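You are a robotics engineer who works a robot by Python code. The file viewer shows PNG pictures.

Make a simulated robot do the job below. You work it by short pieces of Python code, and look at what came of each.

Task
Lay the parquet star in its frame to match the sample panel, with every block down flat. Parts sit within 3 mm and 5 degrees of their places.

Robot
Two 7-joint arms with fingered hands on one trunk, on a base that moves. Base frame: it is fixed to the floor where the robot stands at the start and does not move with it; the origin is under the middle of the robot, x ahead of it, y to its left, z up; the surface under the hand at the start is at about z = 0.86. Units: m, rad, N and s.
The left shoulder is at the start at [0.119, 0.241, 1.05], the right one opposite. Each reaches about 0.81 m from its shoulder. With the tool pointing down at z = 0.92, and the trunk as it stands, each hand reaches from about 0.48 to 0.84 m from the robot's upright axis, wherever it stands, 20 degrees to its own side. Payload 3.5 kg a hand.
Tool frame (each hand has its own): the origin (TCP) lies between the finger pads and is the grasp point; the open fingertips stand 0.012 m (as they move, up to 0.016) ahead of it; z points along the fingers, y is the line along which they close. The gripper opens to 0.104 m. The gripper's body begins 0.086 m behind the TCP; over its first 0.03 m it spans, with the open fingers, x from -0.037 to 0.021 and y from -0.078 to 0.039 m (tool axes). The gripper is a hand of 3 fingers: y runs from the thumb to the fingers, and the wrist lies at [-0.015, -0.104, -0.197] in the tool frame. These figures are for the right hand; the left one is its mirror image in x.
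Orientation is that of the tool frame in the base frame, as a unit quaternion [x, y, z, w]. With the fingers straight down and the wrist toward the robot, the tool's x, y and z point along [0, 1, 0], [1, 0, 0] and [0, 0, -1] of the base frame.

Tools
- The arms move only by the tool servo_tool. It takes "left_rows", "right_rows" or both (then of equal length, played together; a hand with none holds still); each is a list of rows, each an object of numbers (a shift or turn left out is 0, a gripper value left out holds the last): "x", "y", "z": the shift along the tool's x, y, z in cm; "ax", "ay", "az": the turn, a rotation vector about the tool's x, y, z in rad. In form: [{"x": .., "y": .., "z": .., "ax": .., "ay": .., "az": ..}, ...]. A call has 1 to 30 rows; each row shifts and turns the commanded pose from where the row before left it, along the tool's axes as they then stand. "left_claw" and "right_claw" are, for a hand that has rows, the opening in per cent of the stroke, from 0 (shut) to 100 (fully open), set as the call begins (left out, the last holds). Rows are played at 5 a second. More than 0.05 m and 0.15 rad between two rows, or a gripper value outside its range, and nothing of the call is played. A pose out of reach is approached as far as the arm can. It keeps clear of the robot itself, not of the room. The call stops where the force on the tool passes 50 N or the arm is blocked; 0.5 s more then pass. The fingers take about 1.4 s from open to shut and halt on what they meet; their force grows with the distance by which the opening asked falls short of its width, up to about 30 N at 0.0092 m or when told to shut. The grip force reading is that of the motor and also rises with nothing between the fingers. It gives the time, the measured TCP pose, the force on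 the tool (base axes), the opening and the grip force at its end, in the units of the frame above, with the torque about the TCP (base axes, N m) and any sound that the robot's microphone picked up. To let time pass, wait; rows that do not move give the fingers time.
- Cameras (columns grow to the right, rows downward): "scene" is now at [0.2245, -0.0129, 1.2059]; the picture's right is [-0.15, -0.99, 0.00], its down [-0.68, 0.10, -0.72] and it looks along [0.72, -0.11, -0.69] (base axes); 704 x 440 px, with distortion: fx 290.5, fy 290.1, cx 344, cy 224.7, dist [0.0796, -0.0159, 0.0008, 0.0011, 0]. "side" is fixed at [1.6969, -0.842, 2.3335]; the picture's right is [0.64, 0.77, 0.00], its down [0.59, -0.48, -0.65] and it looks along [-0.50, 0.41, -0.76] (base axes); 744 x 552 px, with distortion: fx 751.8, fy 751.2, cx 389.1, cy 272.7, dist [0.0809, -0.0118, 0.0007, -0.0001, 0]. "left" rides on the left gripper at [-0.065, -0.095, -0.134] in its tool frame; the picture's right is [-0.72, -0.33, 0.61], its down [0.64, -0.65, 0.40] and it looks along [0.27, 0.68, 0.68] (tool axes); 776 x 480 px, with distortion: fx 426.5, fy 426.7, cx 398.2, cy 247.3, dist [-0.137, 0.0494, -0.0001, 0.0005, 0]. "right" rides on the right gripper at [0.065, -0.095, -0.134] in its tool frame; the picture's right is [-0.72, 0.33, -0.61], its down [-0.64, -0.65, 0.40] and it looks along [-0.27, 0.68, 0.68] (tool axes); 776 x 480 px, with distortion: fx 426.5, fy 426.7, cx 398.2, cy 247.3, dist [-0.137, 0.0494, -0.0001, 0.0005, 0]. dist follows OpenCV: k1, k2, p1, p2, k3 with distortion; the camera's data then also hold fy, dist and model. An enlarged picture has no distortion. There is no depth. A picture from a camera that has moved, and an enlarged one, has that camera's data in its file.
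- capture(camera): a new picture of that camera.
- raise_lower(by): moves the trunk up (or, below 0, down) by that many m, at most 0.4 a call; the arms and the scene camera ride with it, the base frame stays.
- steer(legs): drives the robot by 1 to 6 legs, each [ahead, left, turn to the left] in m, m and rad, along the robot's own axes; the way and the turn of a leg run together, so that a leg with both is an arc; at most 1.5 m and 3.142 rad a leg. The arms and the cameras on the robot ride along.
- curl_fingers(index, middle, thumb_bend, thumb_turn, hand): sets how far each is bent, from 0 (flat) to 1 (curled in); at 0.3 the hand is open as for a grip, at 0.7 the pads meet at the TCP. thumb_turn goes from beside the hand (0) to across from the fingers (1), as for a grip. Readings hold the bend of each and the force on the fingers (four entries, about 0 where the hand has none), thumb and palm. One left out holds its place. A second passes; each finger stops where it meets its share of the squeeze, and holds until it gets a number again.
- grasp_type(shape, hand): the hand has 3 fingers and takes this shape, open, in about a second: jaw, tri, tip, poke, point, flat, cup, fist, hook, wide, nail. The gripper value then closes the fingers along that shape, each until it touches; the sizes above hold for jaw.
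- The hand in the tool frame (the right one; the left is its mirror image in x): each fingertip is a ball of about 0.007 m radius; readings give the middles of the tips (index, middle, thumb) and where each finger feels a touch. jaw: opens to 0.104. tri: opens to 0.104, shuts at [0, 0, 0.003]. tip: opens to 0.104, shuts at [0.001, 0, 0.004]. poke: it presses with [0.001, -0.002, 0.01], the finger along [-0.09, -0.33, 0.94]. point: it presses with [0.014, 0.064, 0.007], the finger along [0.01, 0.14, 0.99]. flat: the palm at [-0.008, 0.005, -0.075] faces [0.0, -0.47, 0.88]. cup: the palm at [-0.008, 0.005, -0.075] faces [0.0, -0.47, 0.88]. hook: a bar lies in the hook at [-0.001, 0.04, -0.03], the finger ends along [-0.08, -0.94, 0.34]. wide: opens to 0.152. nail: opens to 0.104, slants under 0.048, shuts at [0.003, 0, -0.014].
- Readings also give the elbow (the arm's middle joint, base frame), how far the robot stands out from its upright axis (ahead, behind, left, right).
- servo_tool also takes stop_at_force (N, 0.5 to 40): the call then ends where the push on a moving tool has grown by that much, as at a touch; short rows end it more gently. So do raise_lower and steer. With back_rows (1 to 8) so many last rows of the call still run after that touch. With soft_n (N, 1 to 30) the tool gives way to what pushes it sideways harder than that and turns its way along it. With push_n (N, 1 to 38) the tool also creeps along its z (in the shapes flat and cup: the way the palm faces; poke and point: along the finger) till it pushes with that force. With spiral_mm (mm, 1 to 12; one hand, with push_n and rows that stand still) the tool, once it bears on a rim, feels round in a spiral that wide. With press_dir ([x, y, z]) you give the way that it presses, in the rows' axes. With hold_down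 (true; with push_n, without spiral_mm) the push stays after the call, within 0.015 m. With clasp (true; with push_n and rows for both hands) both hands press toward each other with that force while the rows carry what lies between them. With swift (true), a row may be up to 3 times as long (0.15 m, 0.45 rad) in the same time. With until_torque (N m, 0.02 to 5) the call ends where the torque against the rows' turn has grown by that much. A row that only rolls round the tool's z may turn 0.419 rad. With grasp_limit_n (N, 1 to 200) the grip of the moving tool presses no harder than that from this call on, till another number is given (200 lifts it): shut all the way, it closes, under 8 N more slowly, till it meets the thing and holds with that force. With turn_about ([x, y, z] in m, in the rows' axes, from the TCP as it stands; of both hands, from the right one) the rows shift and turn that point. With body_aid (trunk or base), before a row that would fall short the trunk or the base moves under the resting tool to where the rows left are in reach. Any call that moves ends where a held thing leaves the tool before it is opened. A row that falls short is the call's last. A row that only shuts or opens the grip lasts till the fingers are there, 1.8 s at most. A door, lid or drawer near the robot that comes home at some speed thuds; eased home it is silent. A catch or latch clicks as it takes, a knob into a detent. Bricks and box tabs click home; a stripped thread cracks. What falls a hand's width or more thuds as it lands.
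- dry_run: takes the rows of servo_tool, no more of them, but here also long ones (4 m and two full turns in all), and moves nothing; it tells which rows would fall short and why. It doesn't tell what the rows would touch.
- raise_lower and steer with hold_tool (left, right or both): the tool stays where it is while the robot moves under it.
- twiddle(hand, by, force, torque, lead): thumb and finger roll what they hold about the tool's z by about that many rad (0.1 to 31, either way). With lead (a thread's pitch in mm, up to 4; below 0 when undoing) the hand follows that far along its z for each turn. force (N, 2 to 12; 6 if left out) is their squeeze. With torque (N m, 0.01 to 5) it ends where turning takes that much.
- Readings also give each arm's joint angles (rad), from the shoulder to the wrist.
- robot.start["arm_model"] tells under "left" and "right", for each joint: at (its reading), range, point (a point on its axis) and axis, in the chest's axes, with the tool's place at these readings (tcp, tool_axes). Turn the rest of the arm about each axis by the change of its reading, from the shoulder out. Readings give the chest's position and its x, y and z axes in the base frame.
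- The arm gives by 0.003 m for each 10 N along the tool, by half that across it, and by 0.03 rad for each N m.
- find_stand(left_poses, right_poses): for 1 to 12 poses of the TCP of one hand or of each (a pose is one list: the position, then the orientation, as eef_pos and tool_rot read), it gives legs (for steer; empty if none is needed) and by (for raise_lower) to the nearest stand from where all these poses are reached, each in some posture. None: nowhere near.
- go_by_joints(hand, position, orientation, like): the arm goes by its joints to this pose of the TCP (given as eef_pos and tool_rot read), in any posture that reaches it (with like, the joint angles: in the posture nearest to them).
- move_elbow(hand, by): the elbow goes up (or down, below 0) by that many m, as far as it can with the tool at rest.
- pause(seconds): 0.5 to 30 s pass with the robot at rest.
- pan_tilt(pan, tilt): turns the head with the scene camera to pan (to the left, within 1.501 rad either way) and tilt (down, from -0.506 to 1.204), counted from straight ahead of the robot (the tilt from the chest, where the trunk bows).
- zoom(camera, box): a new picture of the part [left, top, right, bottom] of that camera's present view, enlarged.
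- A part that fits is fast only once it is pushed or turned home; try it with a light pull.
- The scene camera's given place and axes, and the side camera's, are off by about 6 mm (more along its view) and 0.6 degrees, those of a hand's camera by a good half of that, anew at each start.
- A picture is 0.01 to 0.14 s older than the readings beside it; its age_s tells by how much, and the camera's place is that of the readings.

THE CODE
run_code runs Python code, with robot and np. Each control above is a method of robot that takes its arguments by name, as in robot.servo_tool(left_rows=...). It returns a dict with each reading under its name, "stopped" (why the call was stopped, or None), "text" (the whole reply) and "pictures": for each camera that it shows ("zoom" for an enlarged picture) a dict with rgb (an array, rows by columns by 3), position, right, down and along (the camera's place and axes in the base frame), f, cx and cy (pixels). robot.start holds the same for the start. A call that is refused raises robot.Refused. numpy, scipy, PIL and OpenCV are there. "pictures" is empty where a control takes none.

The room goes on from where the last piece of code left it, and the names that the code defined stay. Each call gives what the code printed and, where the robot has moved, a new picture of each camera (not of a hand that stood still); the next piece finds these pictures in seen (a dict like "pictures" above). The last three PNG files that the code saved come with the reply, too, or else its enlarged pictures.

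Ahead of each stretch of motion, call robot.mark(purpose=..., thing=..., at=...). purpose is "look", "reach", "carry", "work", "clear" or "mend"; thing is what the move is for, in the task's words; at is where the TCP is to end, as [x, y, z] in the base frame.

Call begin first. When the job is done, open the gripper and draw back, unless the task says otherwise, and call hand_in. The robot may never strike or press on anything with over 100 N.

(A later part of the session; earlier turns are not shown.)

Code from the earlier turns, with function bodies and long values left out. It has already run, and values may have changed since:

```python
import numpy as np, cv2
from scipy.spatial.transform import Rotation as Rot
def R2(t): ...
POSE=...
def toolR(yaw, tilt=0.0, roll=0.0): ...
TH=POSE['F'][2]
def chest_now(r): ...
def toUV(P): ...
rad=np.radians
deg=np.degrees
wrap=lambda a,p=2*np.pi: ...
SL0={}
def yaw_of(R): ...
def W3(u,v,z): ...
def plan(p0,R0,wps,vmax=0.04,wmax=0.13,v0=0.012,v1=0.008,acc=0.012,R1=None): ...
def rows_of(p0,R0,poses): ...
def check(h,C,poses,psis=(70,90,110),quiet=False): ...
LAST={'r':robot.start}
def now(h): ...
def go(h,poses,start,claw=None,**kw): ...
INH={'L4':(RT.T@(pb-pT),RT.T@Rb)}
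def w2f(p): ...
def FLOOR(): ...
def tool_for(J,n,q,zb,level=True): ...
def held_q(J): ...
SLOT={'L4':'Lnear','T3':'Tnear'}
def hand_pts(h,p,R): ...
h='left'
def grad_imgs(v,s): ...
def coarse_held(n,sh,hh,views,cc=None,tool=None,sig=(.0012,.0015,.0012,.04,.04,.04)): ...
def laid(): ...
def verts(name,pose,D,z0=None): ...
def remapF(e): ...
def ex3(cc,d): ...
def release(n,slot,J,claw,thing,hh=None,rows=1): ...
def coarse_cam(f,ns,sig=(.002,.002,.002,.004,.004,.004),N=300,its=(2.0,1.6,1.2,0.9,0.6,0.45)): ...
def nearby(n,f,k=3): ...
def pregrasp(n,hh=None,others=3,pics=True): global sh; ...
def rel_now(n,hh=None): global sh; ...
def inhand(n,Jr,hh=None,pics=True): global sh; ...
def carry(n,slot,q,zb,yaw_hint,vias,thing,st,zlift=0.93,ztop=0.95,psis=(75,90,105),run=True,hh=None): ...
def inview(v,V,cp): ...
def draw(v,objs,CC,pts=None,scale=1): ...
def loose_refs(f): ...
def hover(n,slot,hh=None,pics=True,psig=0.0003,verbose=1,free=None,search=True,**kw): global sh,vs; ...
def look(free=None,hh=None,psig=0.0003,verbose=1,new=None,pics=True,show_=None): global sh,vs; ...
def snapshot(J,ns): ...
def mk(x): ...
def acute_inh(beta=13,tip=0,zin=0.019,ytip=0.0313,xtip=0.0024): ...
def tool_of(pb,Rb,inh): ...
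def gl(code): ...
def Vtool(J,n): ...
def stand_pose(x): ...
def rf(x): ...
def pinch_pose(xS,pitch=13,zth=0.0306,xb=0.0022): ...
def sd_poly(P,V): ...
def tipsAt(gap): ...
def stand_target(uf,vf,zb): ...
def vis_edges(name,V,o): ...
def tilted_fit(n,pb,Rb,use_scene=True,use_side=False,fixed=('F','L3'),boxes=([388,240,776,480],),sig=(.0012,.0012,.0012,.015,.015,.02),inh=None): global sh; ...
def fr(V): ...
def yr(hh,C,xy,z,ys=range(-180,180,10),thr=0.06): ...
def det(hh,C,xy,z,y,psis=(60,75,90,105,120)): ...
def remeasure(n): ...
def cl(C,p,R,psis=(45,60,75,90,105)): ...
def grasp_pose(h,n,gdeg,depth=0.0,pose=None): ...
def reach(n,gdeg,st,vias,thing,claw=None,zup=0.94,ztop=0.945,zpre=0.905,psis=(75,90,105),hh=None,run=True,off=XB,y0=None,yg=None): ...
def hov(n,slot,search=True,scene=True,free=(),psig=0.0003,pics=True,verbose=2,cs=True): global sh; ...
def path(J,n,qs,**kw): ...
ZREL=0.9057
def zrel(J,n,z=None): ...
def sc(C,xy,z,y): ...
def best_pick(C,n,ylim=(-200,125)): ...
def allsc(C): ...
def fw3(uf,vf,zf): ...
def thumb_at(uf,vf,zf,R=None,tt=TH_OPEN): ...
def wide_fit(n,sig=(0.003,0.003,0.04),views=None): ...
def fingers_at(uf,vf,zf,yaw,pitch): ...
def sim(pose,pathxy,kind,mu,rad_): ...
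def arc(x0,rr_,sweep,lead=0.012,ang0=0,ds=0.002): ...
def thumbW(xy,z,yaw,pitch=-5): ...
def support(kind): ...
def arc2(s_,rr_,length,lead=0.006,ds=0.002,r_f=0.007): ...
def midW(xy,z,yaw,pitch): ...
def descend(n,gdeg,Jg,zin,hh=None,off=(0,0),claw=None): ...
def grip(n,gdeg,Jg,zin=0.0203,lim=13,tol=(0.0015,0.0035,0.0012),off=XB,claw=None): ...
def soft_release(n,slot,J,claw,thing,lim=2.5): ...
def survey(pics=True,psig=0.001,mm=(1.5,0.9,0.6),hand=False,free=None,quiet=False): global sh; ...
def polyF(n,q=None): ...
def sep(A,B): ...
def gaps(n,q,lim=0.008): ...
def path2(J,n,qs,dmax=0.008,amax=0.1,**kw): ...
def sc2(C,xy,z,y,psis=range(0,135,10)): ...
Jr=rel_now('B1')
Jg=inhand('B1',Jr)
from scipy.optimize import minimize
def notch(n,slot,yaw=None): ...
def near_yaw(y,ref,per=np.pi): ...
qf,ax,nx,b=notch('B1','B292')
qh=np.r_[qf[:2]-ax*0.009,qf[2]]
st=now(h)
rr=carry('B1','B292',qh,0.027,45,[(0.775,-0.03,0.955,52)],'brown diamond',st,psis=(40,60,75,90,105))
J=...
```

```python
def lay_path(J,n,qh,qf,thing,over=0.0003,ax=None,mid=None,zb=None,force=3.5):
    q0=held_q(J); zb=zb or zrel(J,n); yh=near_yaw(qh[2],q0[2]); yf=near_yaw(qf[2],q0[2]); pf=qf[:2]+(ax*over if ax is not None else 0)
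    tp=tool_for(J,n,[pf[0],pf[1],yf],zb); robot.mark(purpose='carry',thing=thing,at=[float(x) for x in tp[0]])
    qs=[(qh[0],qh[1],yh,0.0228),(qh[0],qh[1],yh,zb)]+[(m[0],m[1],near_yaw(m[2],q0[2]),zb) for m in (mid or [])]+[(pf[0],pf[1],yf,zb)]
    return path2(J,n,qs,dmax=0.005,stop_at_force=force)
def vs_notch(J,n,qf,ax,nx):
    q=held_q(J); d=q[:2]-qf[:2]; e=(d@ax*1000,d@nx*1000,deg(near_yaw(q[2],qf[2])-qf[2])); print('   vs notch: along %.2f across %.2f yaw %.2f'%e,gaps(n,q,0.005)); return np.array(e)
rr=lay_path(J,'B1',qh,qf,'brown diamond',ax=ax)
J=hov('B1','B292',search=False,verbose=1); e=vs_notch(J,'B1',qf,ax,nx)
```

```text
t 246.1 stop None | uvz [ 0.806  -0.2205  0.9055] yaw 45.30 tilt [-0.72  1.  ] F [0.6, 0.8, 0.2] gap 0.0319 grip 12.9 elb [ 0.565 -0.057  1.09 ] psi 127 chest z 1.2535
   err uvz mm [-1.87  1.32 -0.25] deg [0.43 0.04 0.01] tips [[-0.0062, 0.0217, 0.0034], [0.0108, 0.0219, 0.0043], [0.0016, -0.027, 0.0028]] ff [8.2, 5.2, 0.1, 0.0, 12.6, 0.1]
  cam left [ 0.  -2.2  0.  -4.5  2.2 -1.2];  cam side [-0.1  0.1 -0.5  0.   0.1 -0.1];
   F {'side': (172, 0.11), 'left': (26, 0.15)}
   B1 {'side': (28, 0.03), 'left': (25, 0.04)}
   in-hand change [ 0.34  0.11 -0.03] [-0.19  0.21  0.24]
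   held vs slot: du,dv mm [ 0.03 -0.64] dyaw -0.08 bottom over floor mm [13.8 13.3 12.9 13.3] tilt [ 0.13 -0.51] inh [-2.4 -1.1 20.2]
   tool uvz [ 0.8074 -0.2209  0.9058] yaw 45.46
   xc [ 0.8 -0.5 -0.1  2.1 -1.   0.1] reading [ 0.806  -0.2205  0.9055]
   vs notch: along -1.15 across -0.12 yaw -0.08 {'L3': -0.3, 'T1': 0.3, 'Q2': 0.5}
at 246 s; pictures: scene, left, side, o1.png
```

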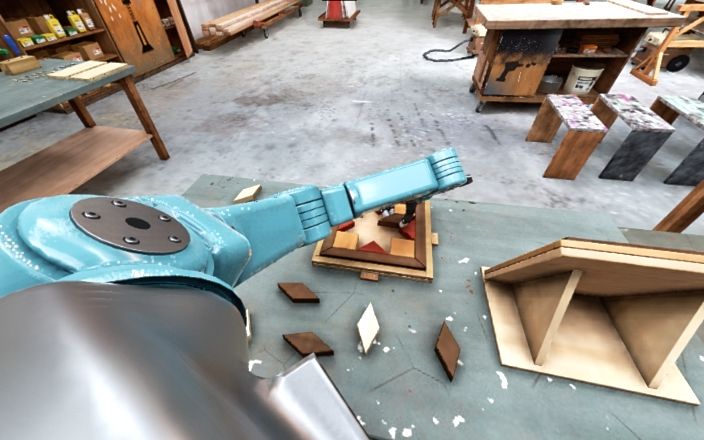

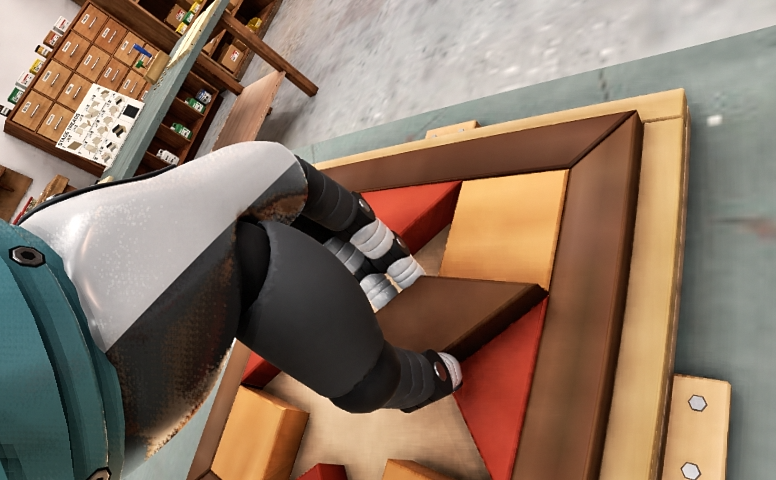

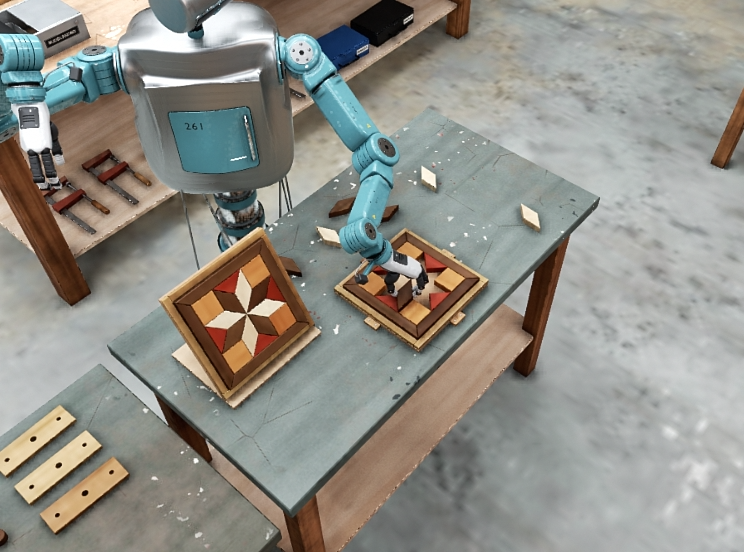

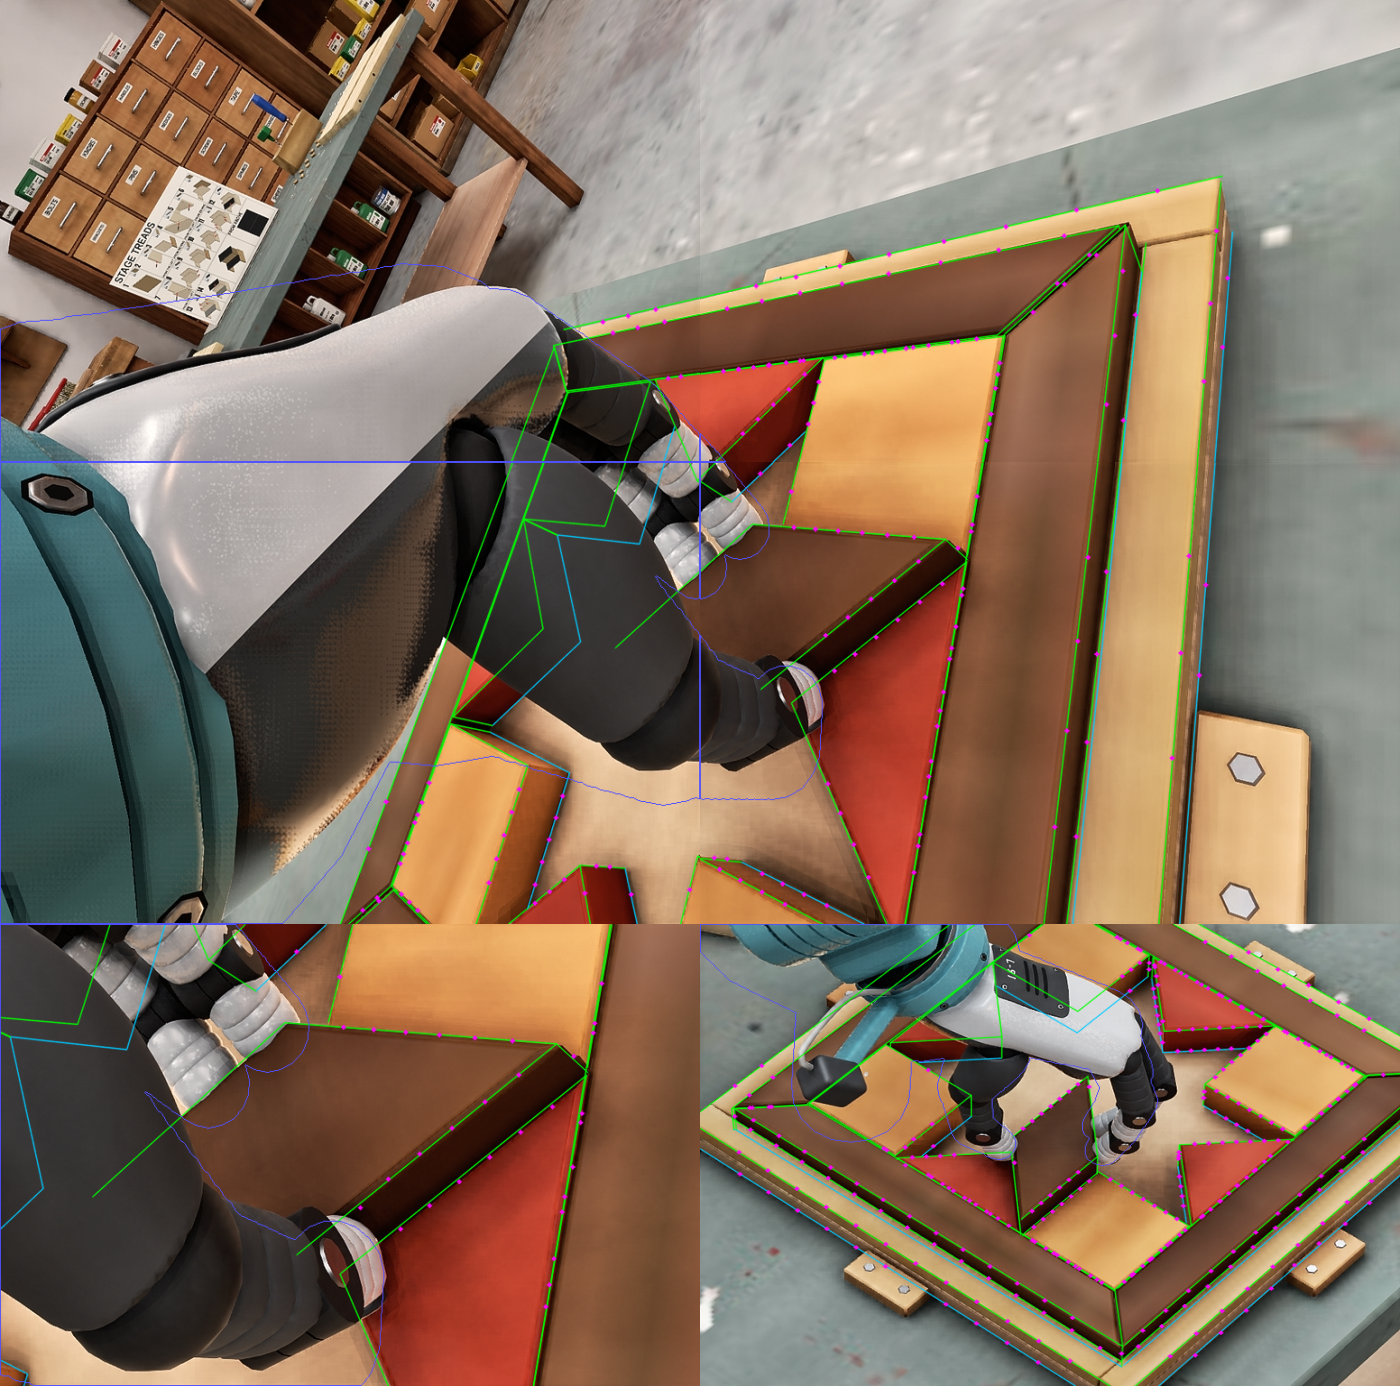

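```python
rr=release('B1','B292',J,50,'brown diamond')
wide_fit('B1',(0.002,0.002,0.03)); Jl=look(new='B1'); print(gaps('B1',w2f(POSE['B1'])) if False else '')
```

```text
released t 247.4 None gap 0.0501 F [-1.0, 0.3, 0.0] ff [0.1, 0.0, 0.0, 0.0, 0.0, 0.0]
   wide fit [0.4 1. ] 0.6 score 44.8
  cam left [ 0.4 -2.5  1.5 -6.1  2.7 -2.9];  cam side [-0.   0.1 -0.3  0.   0.1  0. ];
   F {'side': (101, 0.14), 'left': (32, 0.13)}
L4 Lnear du,dv [-0.25 -1.91] dyaw 0.12
T3 Tnear du,dv [-0.15  1.24] dyaw 0.54
L2 Lleft du,dv [-0.73  0.24] dyaw 0.05
L3 Lright du,dv [-0.17  0.36] dyaw 0.21
T4 Tfar du,dv [ 0.35 -0.35] dyaw 0.19
Q4 Q225 du,dv [-0.58 -0.12] dyaw 0.22
Q3 Q135 du,dv [-0.5   0.13] dyaw -0.04
L1 Lfar du,dv [-0.27  2.09] dyaw 0.33
T2 Tleft du,dv [0.62 0.15] dyaw 0.18
T1 Tright du,dv [-0.61 -0.23] dyaw 0.24
Q2 Q315 du,dv [ 0.39 -0.12] dyaw 0.27
Q1 Q45 du,dv [-0.41  0.35] dyaw 0.15
B1 B292 du,dv [ 0.94 -0.22] dyaw 0.55
at 247 s; pictures: scene, left, side, o1.png
```

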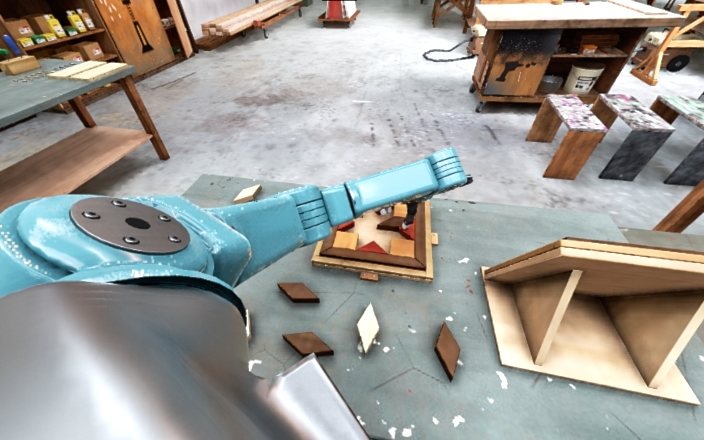

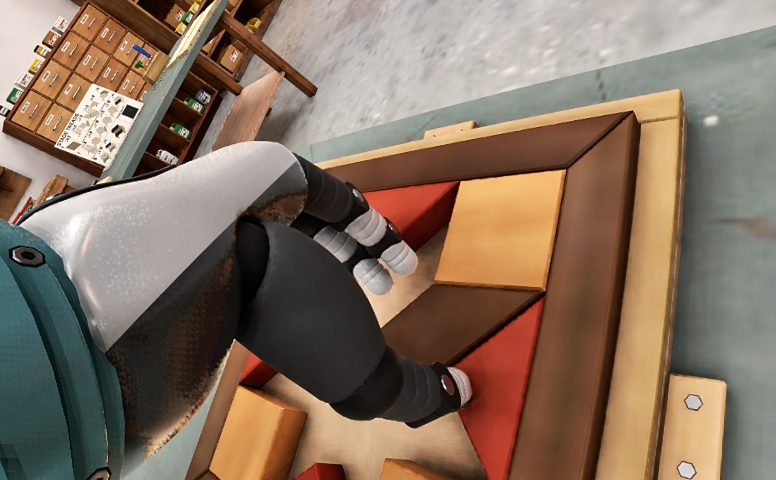

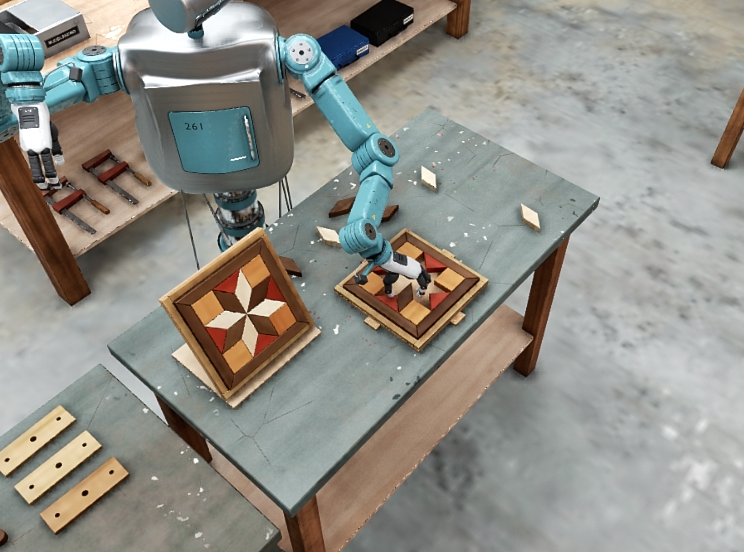

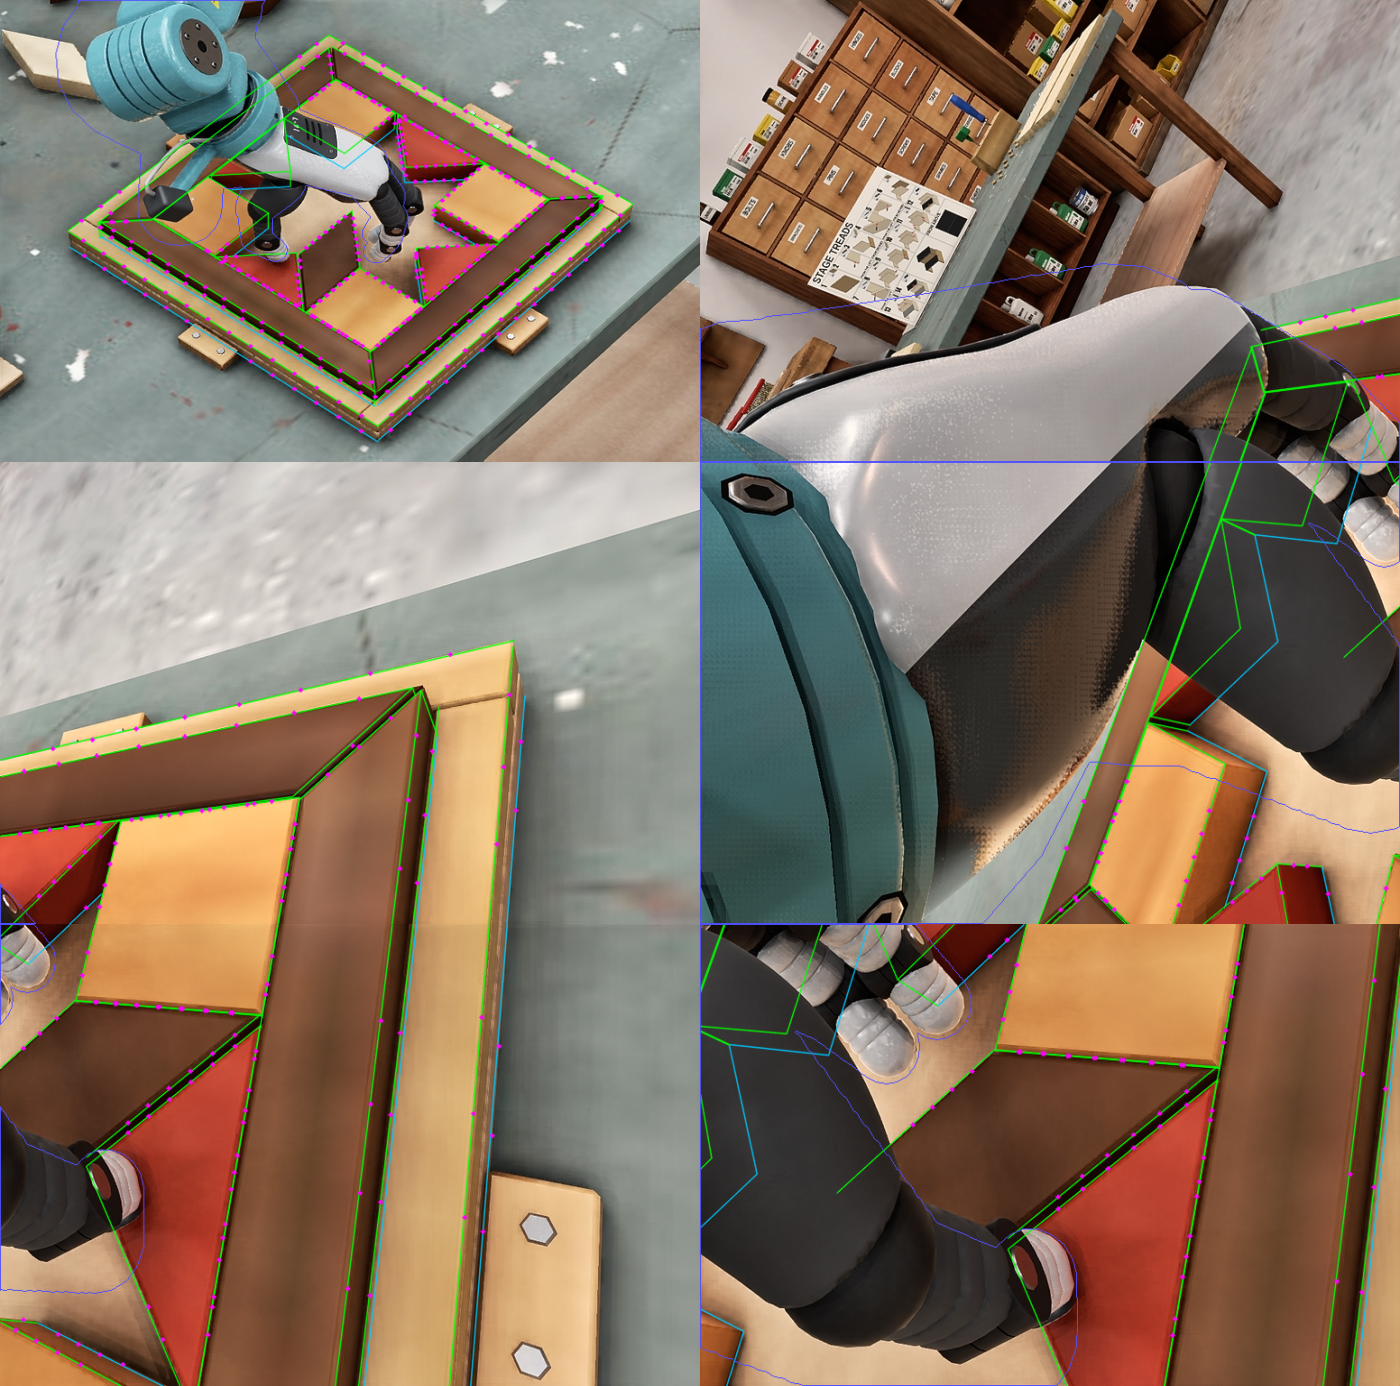

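```python
st=Jl['tool']
rr=reach('W1',67.5,st,[(0.84,0.0,0.955,44)],'cream diamond',claw=52,off=(0,0),psis=(60,75,90,105,120))
if rr: Jg=pregrasp('W1')
```

```text
16 rows; hand-sample 0.137; reach 0.456..0.539 margin [-0.55  0.46  0.32  0.21  0.13] arm clear [0.127 0.127 0.127 0.127 0.127]
   grip yaw 41.6
t 251.0 stop None | uvz [0.8805 0.2154 0.9056] yaw 41.55 tilt [-0.28  0.08] F [-0.6, 0.2, 0.2] gap 0.0527 grip 0.1 elb [0.531 0.164 1.198] psi 76 chest z 1.254
   err uvz mm [ 0.84 -0.47  0.56] deg [ 0.27 -0.11 -0.1 ] tips [[-0.0064, 0.034, 0.0038], [0.0108, 0.0335, 0.0039], [-0.0003, -0.0347, 0.0043]] ff [0.0, 0.0, 0.0, 0.0, 0.1, 0.0]
  cam left [-0.7 -0.2 -0.  -0.9  4.7 -1.1];
   W1 {'left': (25, 0.17)}
   W1 coarse [ 0.1  0.  -1.5 -0.4  1.1 -0.6] moved [-0.   -0.02] 0.03 tool [0.8806 0.2152 0.9055] cam [0.8805 0.2154 0.9056] eef [0.8825 0.2177 0.9053]
at 251 s; pictures: scene, left, side, o1.png
```

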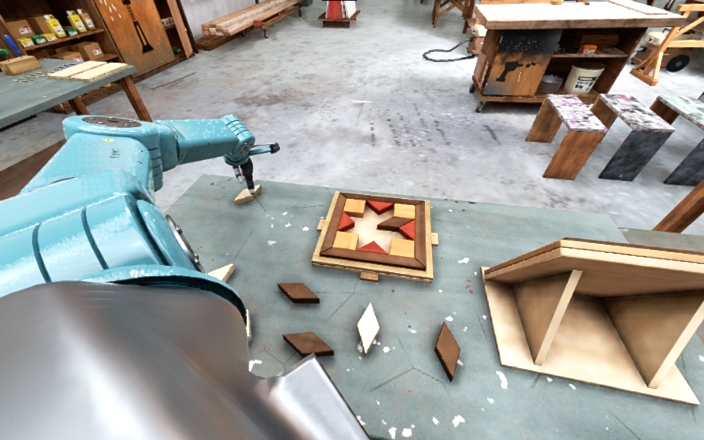

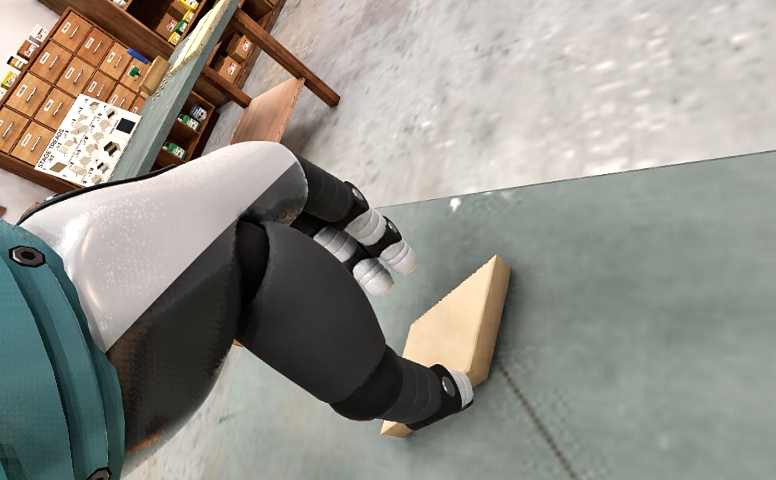

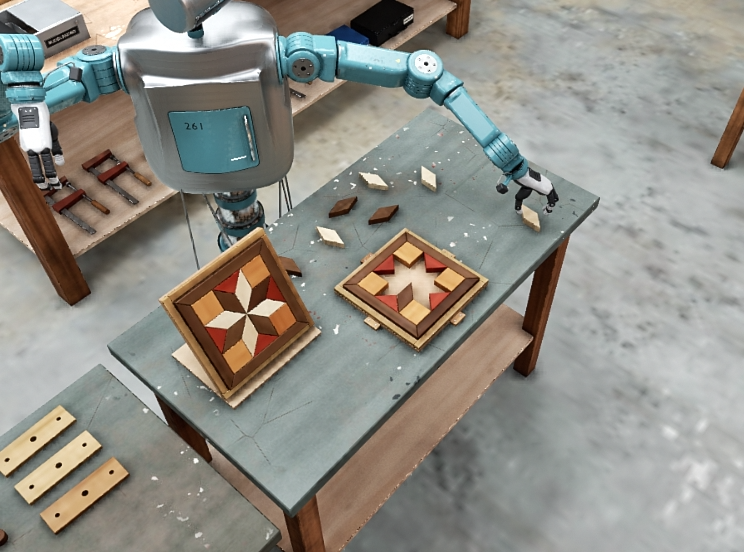

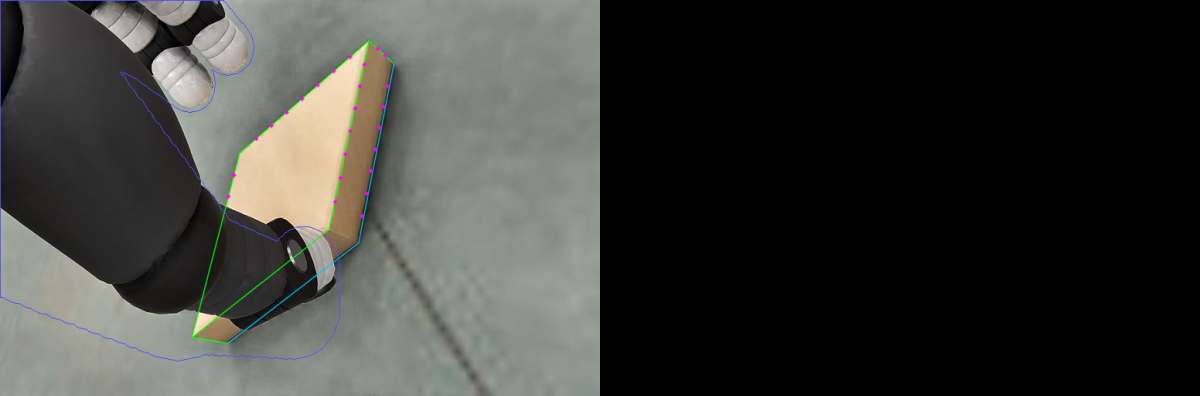

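```python
gp,Jr,Jg=grip('W1',67.5,Jg,zin=0.0197,lim=13,off=(0.0002,0),tol=(0.0011,0.0035,0.0012))
```

```text
t 252.2 stop None | uvz [0.8808 0.2182 0.8806] yaw 41.52 tilt [-0.36  0.11] F [0.3, 0.6, -0.5] gap 0.0527 grip 0.0 elb [0.532 0.159 1.175] psi 80 chest z 1.254
   err uvz mm [1.25 2.19 0.62] deg [ 0.35 -0.14 -0.15] tips [[-0.0064, 0.034, 0.0038], [0.0108, 0.0335, 0.0039], [-0.0003, -0.0347, 0.0043]] ff [0.0, 0.0, 0.0, 0.0, 0.0, 0.0]
   at grip: off in tool xyz mm [ 0.47 -0.06 -0.51] yaw -0.12
  closed t 253.5 gap 0.0321 grip 13.4 ff [6.1, 3.9, 0.0, 0.0, 10.0, 0.0] F [-0.6, -0.1, 0.6] 
   tips [[-0.0064, 0.0207, 0.0041], [0.0112, 0.022, 0.0041], [-0.0009, -0.0283, 0.0026]] touch [[-0.0062, 0.0171, 0.0034], [0.0112, 0.017, 0.0039], [-0.0005, -0.0224, 0.0029]]
   coarse [-0.2  0.9  0.3] [-0.5  0.6 -0.6] score 14.6
   in hand [ 5.2 -0.5 20.5] before 20.2 block z 0.1 tilt [ 0.13 -2.85]
at 254 s; pictures: scene, left, side, o2.png
```

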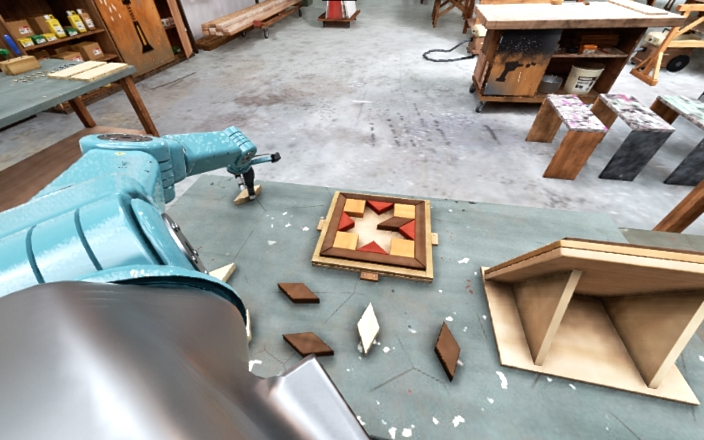

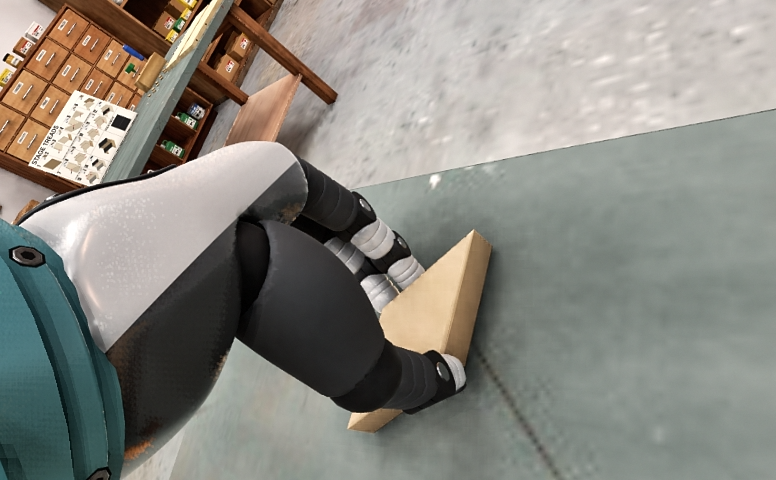

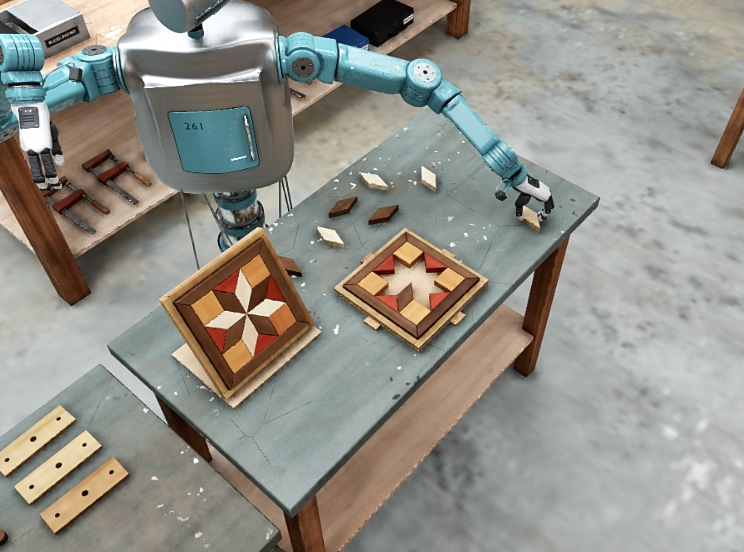

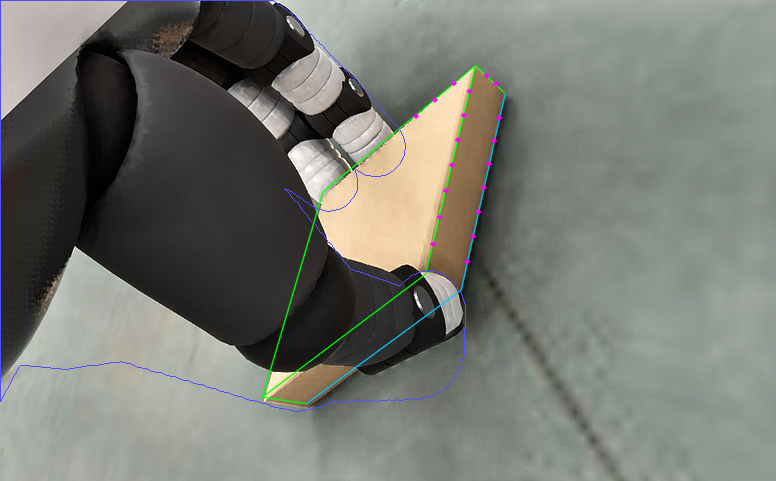

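```python
def flatten(n,Jg):
    pT,RT=Jg['tool']; Rb=RT@INH[n][1]; Rf=Rot.from_euler('z',np.arctan2(Rb[1,0],Rb[0,0])).as_matrix(); INH[n]=(INH[n][0],RT.T@Rf)
flatten('W1',Jg)
def fixstrips():
    for n,d in (('L4',-0.0008),('L1',0.001)):
        q=w2f(POSE[n]); q[1]=d; POSE[n][:2]=fw3(q[0],q[1],0)[:2]
Js=survey(pics=False); fixstrips()
def notch(n,slot,yaw=None,cls='QTL'):
    q=SL0[slot].copy()
    if yaw is not None: q[2]=yaw
    ax=np.array([np.cos(SL0[slot][2]),np.sin(SL0[slot][2])]); nx=np.array([-ax[1],ax[0]])
    out=[m for m in gaps(n,q,0.005) if m[0] in cls]; Ps=[polyF(m) for m in out]; res=[]
    for lat in np.arange(-0.0015,0.00151,0.0001):
        lo,hi=-0.005,0.005
        for _ in range(12):
            mid=(lo+hi)/2; A=polyF(n,np.r_[q[:2]+ax*mid+nx*lat,q[2]])
            if min(sep(A,P)+(0.0003 if m[0]=='L' else 0) for m,P in zip(out,Ps))<0: hi=mid
            else: lo=mid
        A=polyF(n,np.r_[q[:2]+ax*lo+nx*lat,q[2]]); res.append((lo+0.3*min(sep(A,P) for m,P in zip(out,Ps) if m[0]!='L'),lo,lat))
    best=max(res)[1:]
    return np.r_[q[:2]+ax*best[0]+nx*best[1],q[2]],ax,nx,np.round(np.array(best)*1000,2)
def mingap(n,q,Ps): 
    A=polyF(n,q); return min(sep(A,P) for P in Ps)
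def wiggle(n,qf,R=0.02,A=15,cap=0.0035,seed=0):
    Ps=[polyF(m) for m in gaps(n,qf,0.04)]; rng=np.random.default_rng(seed)
    def cost(x):
        d=np.array([x[0]*0.01,x[1]*0.01,x[2]*0.2]); g=min(mingap(n,qf+d,Ps),cap)
        way=min(mingap(n,qf+d*t,Ps) for t in (0.75,0.5,0.3,0.15))
        return -g*1000+0.03*np.linalg.norm(d[:2])*1000+0.03*abs(deg(d[2]))+3*max(0,-way*1000)+10*max(0,np.linalg.norm(d[:2])-R)*1000+10*max(0,abs(deg(d[2]))-A)
    best=min((minimize(cost,rng.normal(size=3)*0.7,method='Nelder-Mead',options=dict(maxfev=250,xatol=0.01,fatol=0.01)) for _ in range(8)),key=lambda r:r.fun)
    d=np.array([best.x[0]*0.01,best.x[1]*0.01,best.x[2]*0.2])
    print('wiggle',(d[:2]*1000).round(1),'%.1f deg'%deg(d[2]),gaps(n,qf+d,0.006),'way',[round(mingap(n,qf+d*t,Ps)*1000,1) for t in (0.75,0.5,0.25,0)])
    return qf+d
qf,ax,nx,b=notch('W1','W337'); print(qf,b,gaps('W1',qf))
qh=wiggle('W1',qf); qh2=wiggle('W1',qf,R=0.035,A=25)
```

```text
cam scene [-0.2 -1.3 -0.8 -1.8 -1.1  1.1];  cam side [-0.   0.1 -1.3  0.   0.   0.1];
   F {'scene': (107, 0.12), 'side': (221, 0.1)}
L4 Lnear du,dv [-0.34 -1.89] dyaw 0.06
T3 Tnear du,dv [-0.44  1.17] dyaw 0.63
L2 Lleft du,dv [-0.7   0.26] dyaw 0.01
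L3 Lright du,dv [0.07 0.15] dyaw 0.37
T4 Tfar du,dv [ 0.4 -0.5] dyaw -0.02
Q4 Q225 du,dv [-0.5  -0.05] dyaw 0.22
Q3 Q135 du,dv [-0.59  0.17] dyaw -0.04
L1 Lfar du,dv [-0.66  1.02] dyaw 0.34
T2 Tleft du,dv [0.48 0.26] dyaw 0.33
T1 Tright du,dv [-0.74 -0.63] dyaw -0.49
Q2 Q315 du,dv [ 0.35 -0.24] dyaw 0.10
Q1 Q45 du,dv [-0.45  0.29] dyaw 0.04
B1 B292 du,dv [ 0.77 -0.24] dyaw 0.48
[ 0.0488 -0.0206  5.8905] [ 1.23 -0.4 ] {'T4': 0.5, 'L1': -0.3, 'Q2': 0.0, 'B1': 0.3}
wiggle [-2.1  2.2] -0.0 deg {'T4': 0.4, 'L1': 1.8, 'Q2': 2.3, 'B1': 0.4} way [np.float64(0.4), np.float64(0.4), np.float64(0.2), np.float64(-0.3)]
wiggle [-2.1  2.2] -0.0 deg {'T4': 0.4, 'L1': 1.8, 'Q2': 2.3, 'B1': 0.4} way [np.float64(0.4), np.float64(0.4), np.float64(0.2), np.float64(-0.3)]
at 254 s; pictures: 1634_zoom.png, 1635_zoom.png, 1636_zoom.png
```

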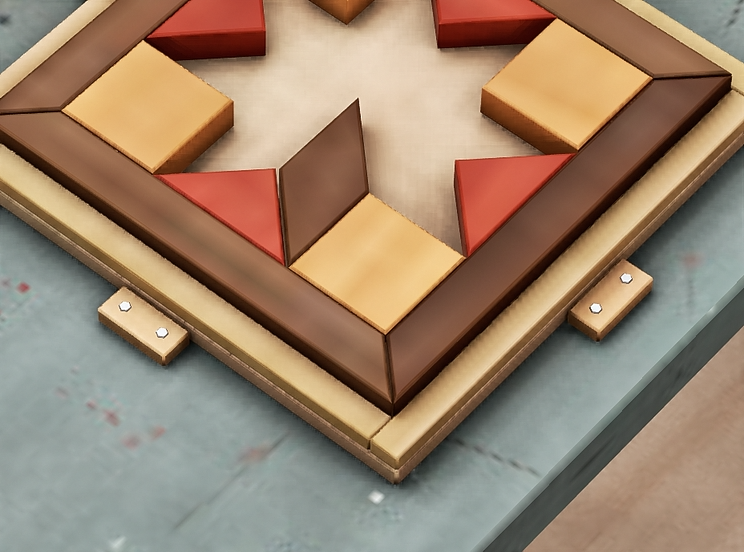

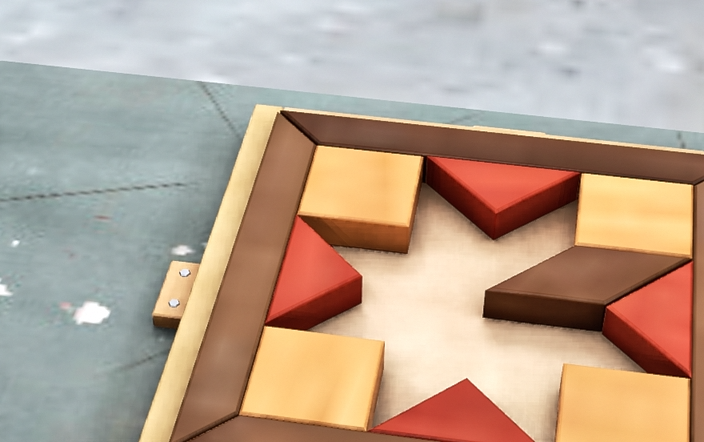

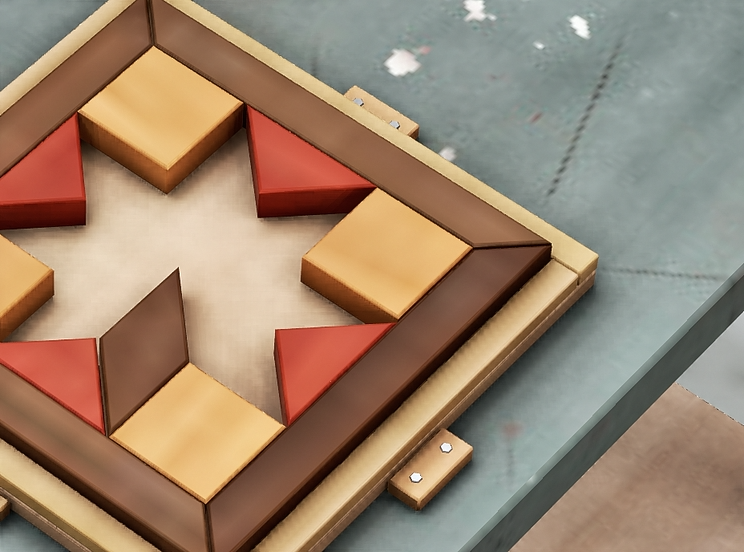

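```python
from scipy.spatial import ConvexHull
def blk(q5,w):
    """q5=(u,v,yaw,zc,alpha) in the frame; w: uphill direction (frame, plan). -> block origin, rotation in frame axes"""
    R=Rot.from_rotvec(np.r_[w[1],-w[0],0]*q5[4]).as_matrix()@Rot.from_euler('z',q5[2]).as_matrix()
    return np.array([q5[0],q5[1],q5[3]]),R
_o=fw3(0,0,0); RF=np.array([fw3(1,0,0)-_o,fw3(0,1,0)-_o,fw3(0,0,1)-_o]).T
print(_o,RF.round(4),FLOOR(),'frame yaw',deg(np.arctan2(RF[1,0],RF[0,0])-TH))
def tool_blk(n,q5,w):
    p,R=blk(q5,w); pb=_o+RF@p; Rb=RF@R; RT=Rb@INH[n][1].T; return pb-RT@INH[n][0],RT
def gaps3(n,p,R,lim=0.006,top=0.020):
    P=polyF(n,(0,0,0)); B=np.c_[P,np.zeros(len(P))]@R.T+p; T=np.c_[P,np.full(len(P),0.02)]@R.T+p; pts=[]
    for a,b in [(B[i],B[(i+1)%len(P)]) for i in range(len(P))]+list(zip(B,T)):
        if a[2]<top: pts.append(a[:2])
        if (a[2]-top)*(b[2]-top)<0: pts.append((a+(b-a)*(top-a[2])/(b[2]-a[2]))[:2])
    if len(pts)<3: return {}
    pts=np.array(pts); A=pts[ConvexHull(pts,qhull_options='QJ').vertices]
    return {m:round(float(sep(A,polyF(m))*1000),1) for m in SLOT if m!=n and sep(A,polyF(m))<lim}
def tipz(T):
    tips=np.array(LAST['r'][h+'_fingertips']); return ((T[0]+tips@T[1].T)[:,2]-_o[2])*1000
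def dense5(qs,dmax=0.004,amax=0.05):
    out=[np.array(qs[0],float)]
    for q in qs[1:]:
        a=out[-1]; d=np.array(q,float)-a; k=int(np.ceil(max(np.linalg.norm(d[[0,1,3]])/dmax,abs(d[2])/amax,abs(d[4])/amax,1e-6))); out+=[a+d*(i+1)/k for i in range(k)]
    return out
def show5(n,qs,w):
    for q in dense5(qs): print(' ',(q[[0,1,3]]*1000).round(1),deg(q[[2,4]]).round(1),gaps3(n,*blk(q,w)),'tips',tipz(tool_blk(n,q,w)).round(1))
def held3(J): return RF.T@(J['pb']-_o),RF.T@J['Rb']
def line_plan(n,slot,nb,yaw_ref,alpha=9,gap_out=0.0016,back=0.004,lat=0.003,zrel_=None):
    """nb: the laid neighbour diamond"""
    qf,ax,nx,b=notch(n,slot); s=np.sign((qf[:2]-w2f(POSE[nb])[:2])@nx)
    t=R2(-s*rad(22.5))@ax; nr=R2(s*np.pi/2)@t; y=near_yaw(qf[2],yaw_ref); a=rad(alpha)
    wall=max([m for m in gaps(n,qf,0.003) if m[0] in 'QT'],key=lambda m:(w2f(POSE[m])[:2]-qf[:2])@nr)
    p0=qf[:2]-t*back; p0=p0+nr*sep(polyF(n,np.r_[p0,y]),polyF(wall))     # touching the outer wall
    zr=zrel_ or (ZREL-_o[2]-INH[n][0][2]); zc=0.0218-0.0195*np.sin(a)
    p1=p0-nr*gap_out; ph=p0+nr*lat
    qs=[np.r_[ph,y,zc+0.008,a],np.r_[ph,y,zc,a],np.r_[p1,y,zc,a],np.r_[p1,y,zc-0.0195*np.sin(a),0],np.r_[p1,y,zr,0],np.r_[qf[:2]+ax*0.0003,y,zr,0]]
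    print('wall',wall,'t',t.round(2),'nr',nr.round(2),'notch',b)
    return qs,nr,qf,ax,nx
yref=np.arctan2(*( (RF.T@toolR(TH+rad(45))@INH['W1'][1])[[1,0],0]))
qs,w5,qf,ax,nx=line_plan('W1','W337','B1',yref); show5('W1',qs,w5)
T=tool_blk('W1',qs[0],w5); print(toUV(T[0])[0],deg(wrap(yaw_of(T[1])-TH)))
```

```text
[ 0.8063 -0.0427  0.8723] [[ 0.9862 -0.1654  0.    ]
 [ 0.1654  0.9862  0.    ]
 [ 0.      0.      1.    ]] 0.8723000007965793 frame yaw 0.05523356648300158
wall T4 t [ 0.71 -0.71] nr [0.71 0.71] notch [ 1.23 -0.4 ]
  [ 48.5 -15.3  26.7] [-22.5   9. ] {} tips [46.4 46.6 39.9]
  [ 48.5 -15.3  22.7] [-22.5   9. ] {'Q2': 5.6, 'B1': 4.1} tips [42.4 42.6 35.9]
  [ 48.5 -15.3  18.7] [-22.5   9. ] {'Q2': 5.2, 'B1': 3.4} tips [38.4 38.6 31.9]
  [ 46.8 -16.9  18.7] [-22.5   9. ] {'Q2': 3.5, 'B1': 1.1} tips [38.4 38.6 31.9]
  [ 45.2 -18.6  18.7] [-22.5   9. ] {'Q2': 1.9, 'B1': -1.2} tips [38.4 38.6 31.9]
  [ 45.2 -18.6  18. ] [-22.5   6.8] {'T4': 4.1, 'Q2': 2.0, 'B1': -1.1} tips [36.9 37.1 32.3]
  [ 45.2 -18.6  17.2] [-22.5   4.5] {'T4': 1.7, 'L1': 3.3, 'Q2': 2.0, 'B1': -1.0} tips [35.4 35.5 32.7]
  [ 45.2 -18.6  16.5] [-22.5   2.2] {'T4': 1.6, 'L1': 3.3, 'Q2': 2.0, 'B1': -0.9} tips [33.8 33.9 33. ]
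code155:10: RuntimeWarning: invalid value encountered in divide
  e=P[(i+1)%len(P)]-P[i]; nr=np.array([e[1],-e[0]])/np.linalg.norm(e); nr*=np.sign(nr@(P[i]-c)); best=max(best,((Q-P[i])@nr).min())
  [ 45.2 -18.6  15.7] [-22.5   0. ] {'T4': 1.6, 'L1': 3.3, 'Q2': 2.1, 'B1': -0.7} tips [32.2 32.3 33.4]
  [ 45.2 -18.6  12.9] [-22.5   0. ] {'T4': 1.6, 'L1': 3.3, 'Q2': 2.1, 'B1': -0.7} tips [29.4 29.5 30.6]
  [ 47.1 -19.7  12.9] [-22.5   0. ] {'T4': 1.0, 'L1': 1.3, 'Q2': 1.0, 'B1': -0.2} tips [29.4 29.5 30.6]
  [ 49.1 -20.8  12.9] [-22.5   0. ] {'T4': 0.4, 'L1': -0.6, 'Q2': -0.1, 'B1': 0.4} tips [29.4 29.5 30.6]
[ 0.8385 -0.1957  0.9193] 44.57284066199349
at 254 s; pictures: none, as the robot has not moved
```

```python
def carry5(n,q5,w,vias,thing,st,fin,zlift=0.93,ztop=0.95,psis=(40,60,75,90,105,120),run=True,yend=None):
    y0=yaw_of(st[1]); hp,hR=tool_blk(n,q5,w); yS=y0+wrap(yaw_of(hR)-y0)
    wp=[np.r_[st[0][:2],zlift,y0]]+[np.r_[W3(a,b,c),TH+rad(d)] for a,b,c,d in vias]+[np.r_[hp[:2],max(ztop,hp[2]+0.025),yS],np.r_[hp,yS]]
    poses=plan(*st,wp,v0=0.006,v1=0.006,acc=0.010,R1=hR); o=check(h,chest_now(LAST['r']),poses,psis=psis); Tf=tool_blk(n,fin,w)
    d=robot.dry_run(**{h+'_rows':rows_of(*st,poses[-29:]+[Tf])})['text']
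    if 'every row is in reach' not in d or o[:,0].min()<0.008 or not run: print('NOT RUN',d[:500]); return None
    robot.mark(purpose='carry',thing=thing,at=[float(x) for x in Tf[0]])
    return go(h,poses,st)
def state5(J,n,w,q5=None):
    p,R=held3(J); up=R[:,2]; w3=np.r_[w,0]; s3=np.r_[-w[1],w[0],0]
    cur=np.r_[p[:2],np.arctan2(R[1,0],R[0,0]),p[2],-np.arcsin(up@w3)]
    print('   held',(p*1000).round(1),'yaw %.2f alpha %.2f side tilt %.2f'%(deg(cur[2]),deg(cur[4]),deg(np.arcsin(up@s3))),'gaps3',gaps3(n,p,R),'tips',tipz(J['tool']).round(1))
    if q5 is not None: d=cur-q5; print('   vs plan: uphill %.2f side %.2f z %.2f yaw %.2f'%(d[:2]@w*1000,d[:2]@s3[:2]*1000,d[3]*1000,deg(wrap(d[2]))))
    return cur
def run5(J,n,qs,w,force=3.5,**kw):
    return go(h,[tool_blk(n,q,w) for q in dense5(qs,dmax=0.005,amax=0.06)],J['tool'],stop_at_force=force,**kw)
qh=qs[0].copy(); qh[3]+=0.004
rr=carry5('W1',qh,w5,[(0.85,0.02,0.955,43)],'cream diamond',Jg['tool'],qs[-1])
if rr:
    J=hov('W1','W337',verbose=1); cur=state5(J,'W1',w5,qh)
```

```text
16 rows; hand-sample 0.145; reach 0.458..0.546 margin [-0.57 -0.52  0.42  0.31  0.22  0.17] arm clear [0.135 0.135 0.135 0.135 0.135 0.135]
t 257.2 stop None | uvz [ 0.8386 -0.1957  0.9255] yaw 44.72 tilt [-9.2  -0.11] F [0.4, 0.2, -0.1] gap 0.0307 grip 13.2 elb [ 0.57  -0.052  1.095] psi 125 chest z 1.2532
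   err uvz mm [ 0.11 -0.02  2.15] deg [-0.36 -0.15  0.09] tips [[-0.0046, 0.0209, 0.0042], [0.0111, 0.0204, 0.0043], [-0.0009, -0.0283, 0.0026]] ff [8.1, 5.3, 0.0, 0.0, 13.3, 0.1]
   coarse [-0.2 -0.7  0.1] [-1.   0.4 -0.9] score 15.0
  cam left [ 1.  -0.5 -0.6 -2.3  1.1 -1.2];  cam side [-0.2  0.1 -0.5  0.1  0.1  0.3];
   F {'side': (172, 0.11), 'left': (23, 0.07)}
   W1 {'side': (50, 0.19), 'left': (34, 0.14)}
   in-hand change [ 0.06 -0.2   0.05] [-0.69 -0.15  0.17]
   held vs slot: du,dv mm [0.54 2.5 ] dyaw 0.65 bottom over floor mm [36.  35.7 28.5 28.8] tilt [-7.39 -7.21] inh [ 5.2 -1.2 20.6]
   tool uvz [ 0.8388 -0.197   0.9251] yaw 44.82
   xc [ 0.8  0.9 -0.4  2.3  2.3 -1.1] reading [ 0.8386 -0.1957  0.9255]
   held [ 48.3 -17.3  32.3] yaw -21.85 alpha 10.38 side tilt 0.12 gaps3 {} tips [52.  51.8 45.8]
   vs plan: uphill -1.50 side -1.33 z 1.50 yaw 0.65
at 257 s; pictures: scene, left, side, o1.png
```

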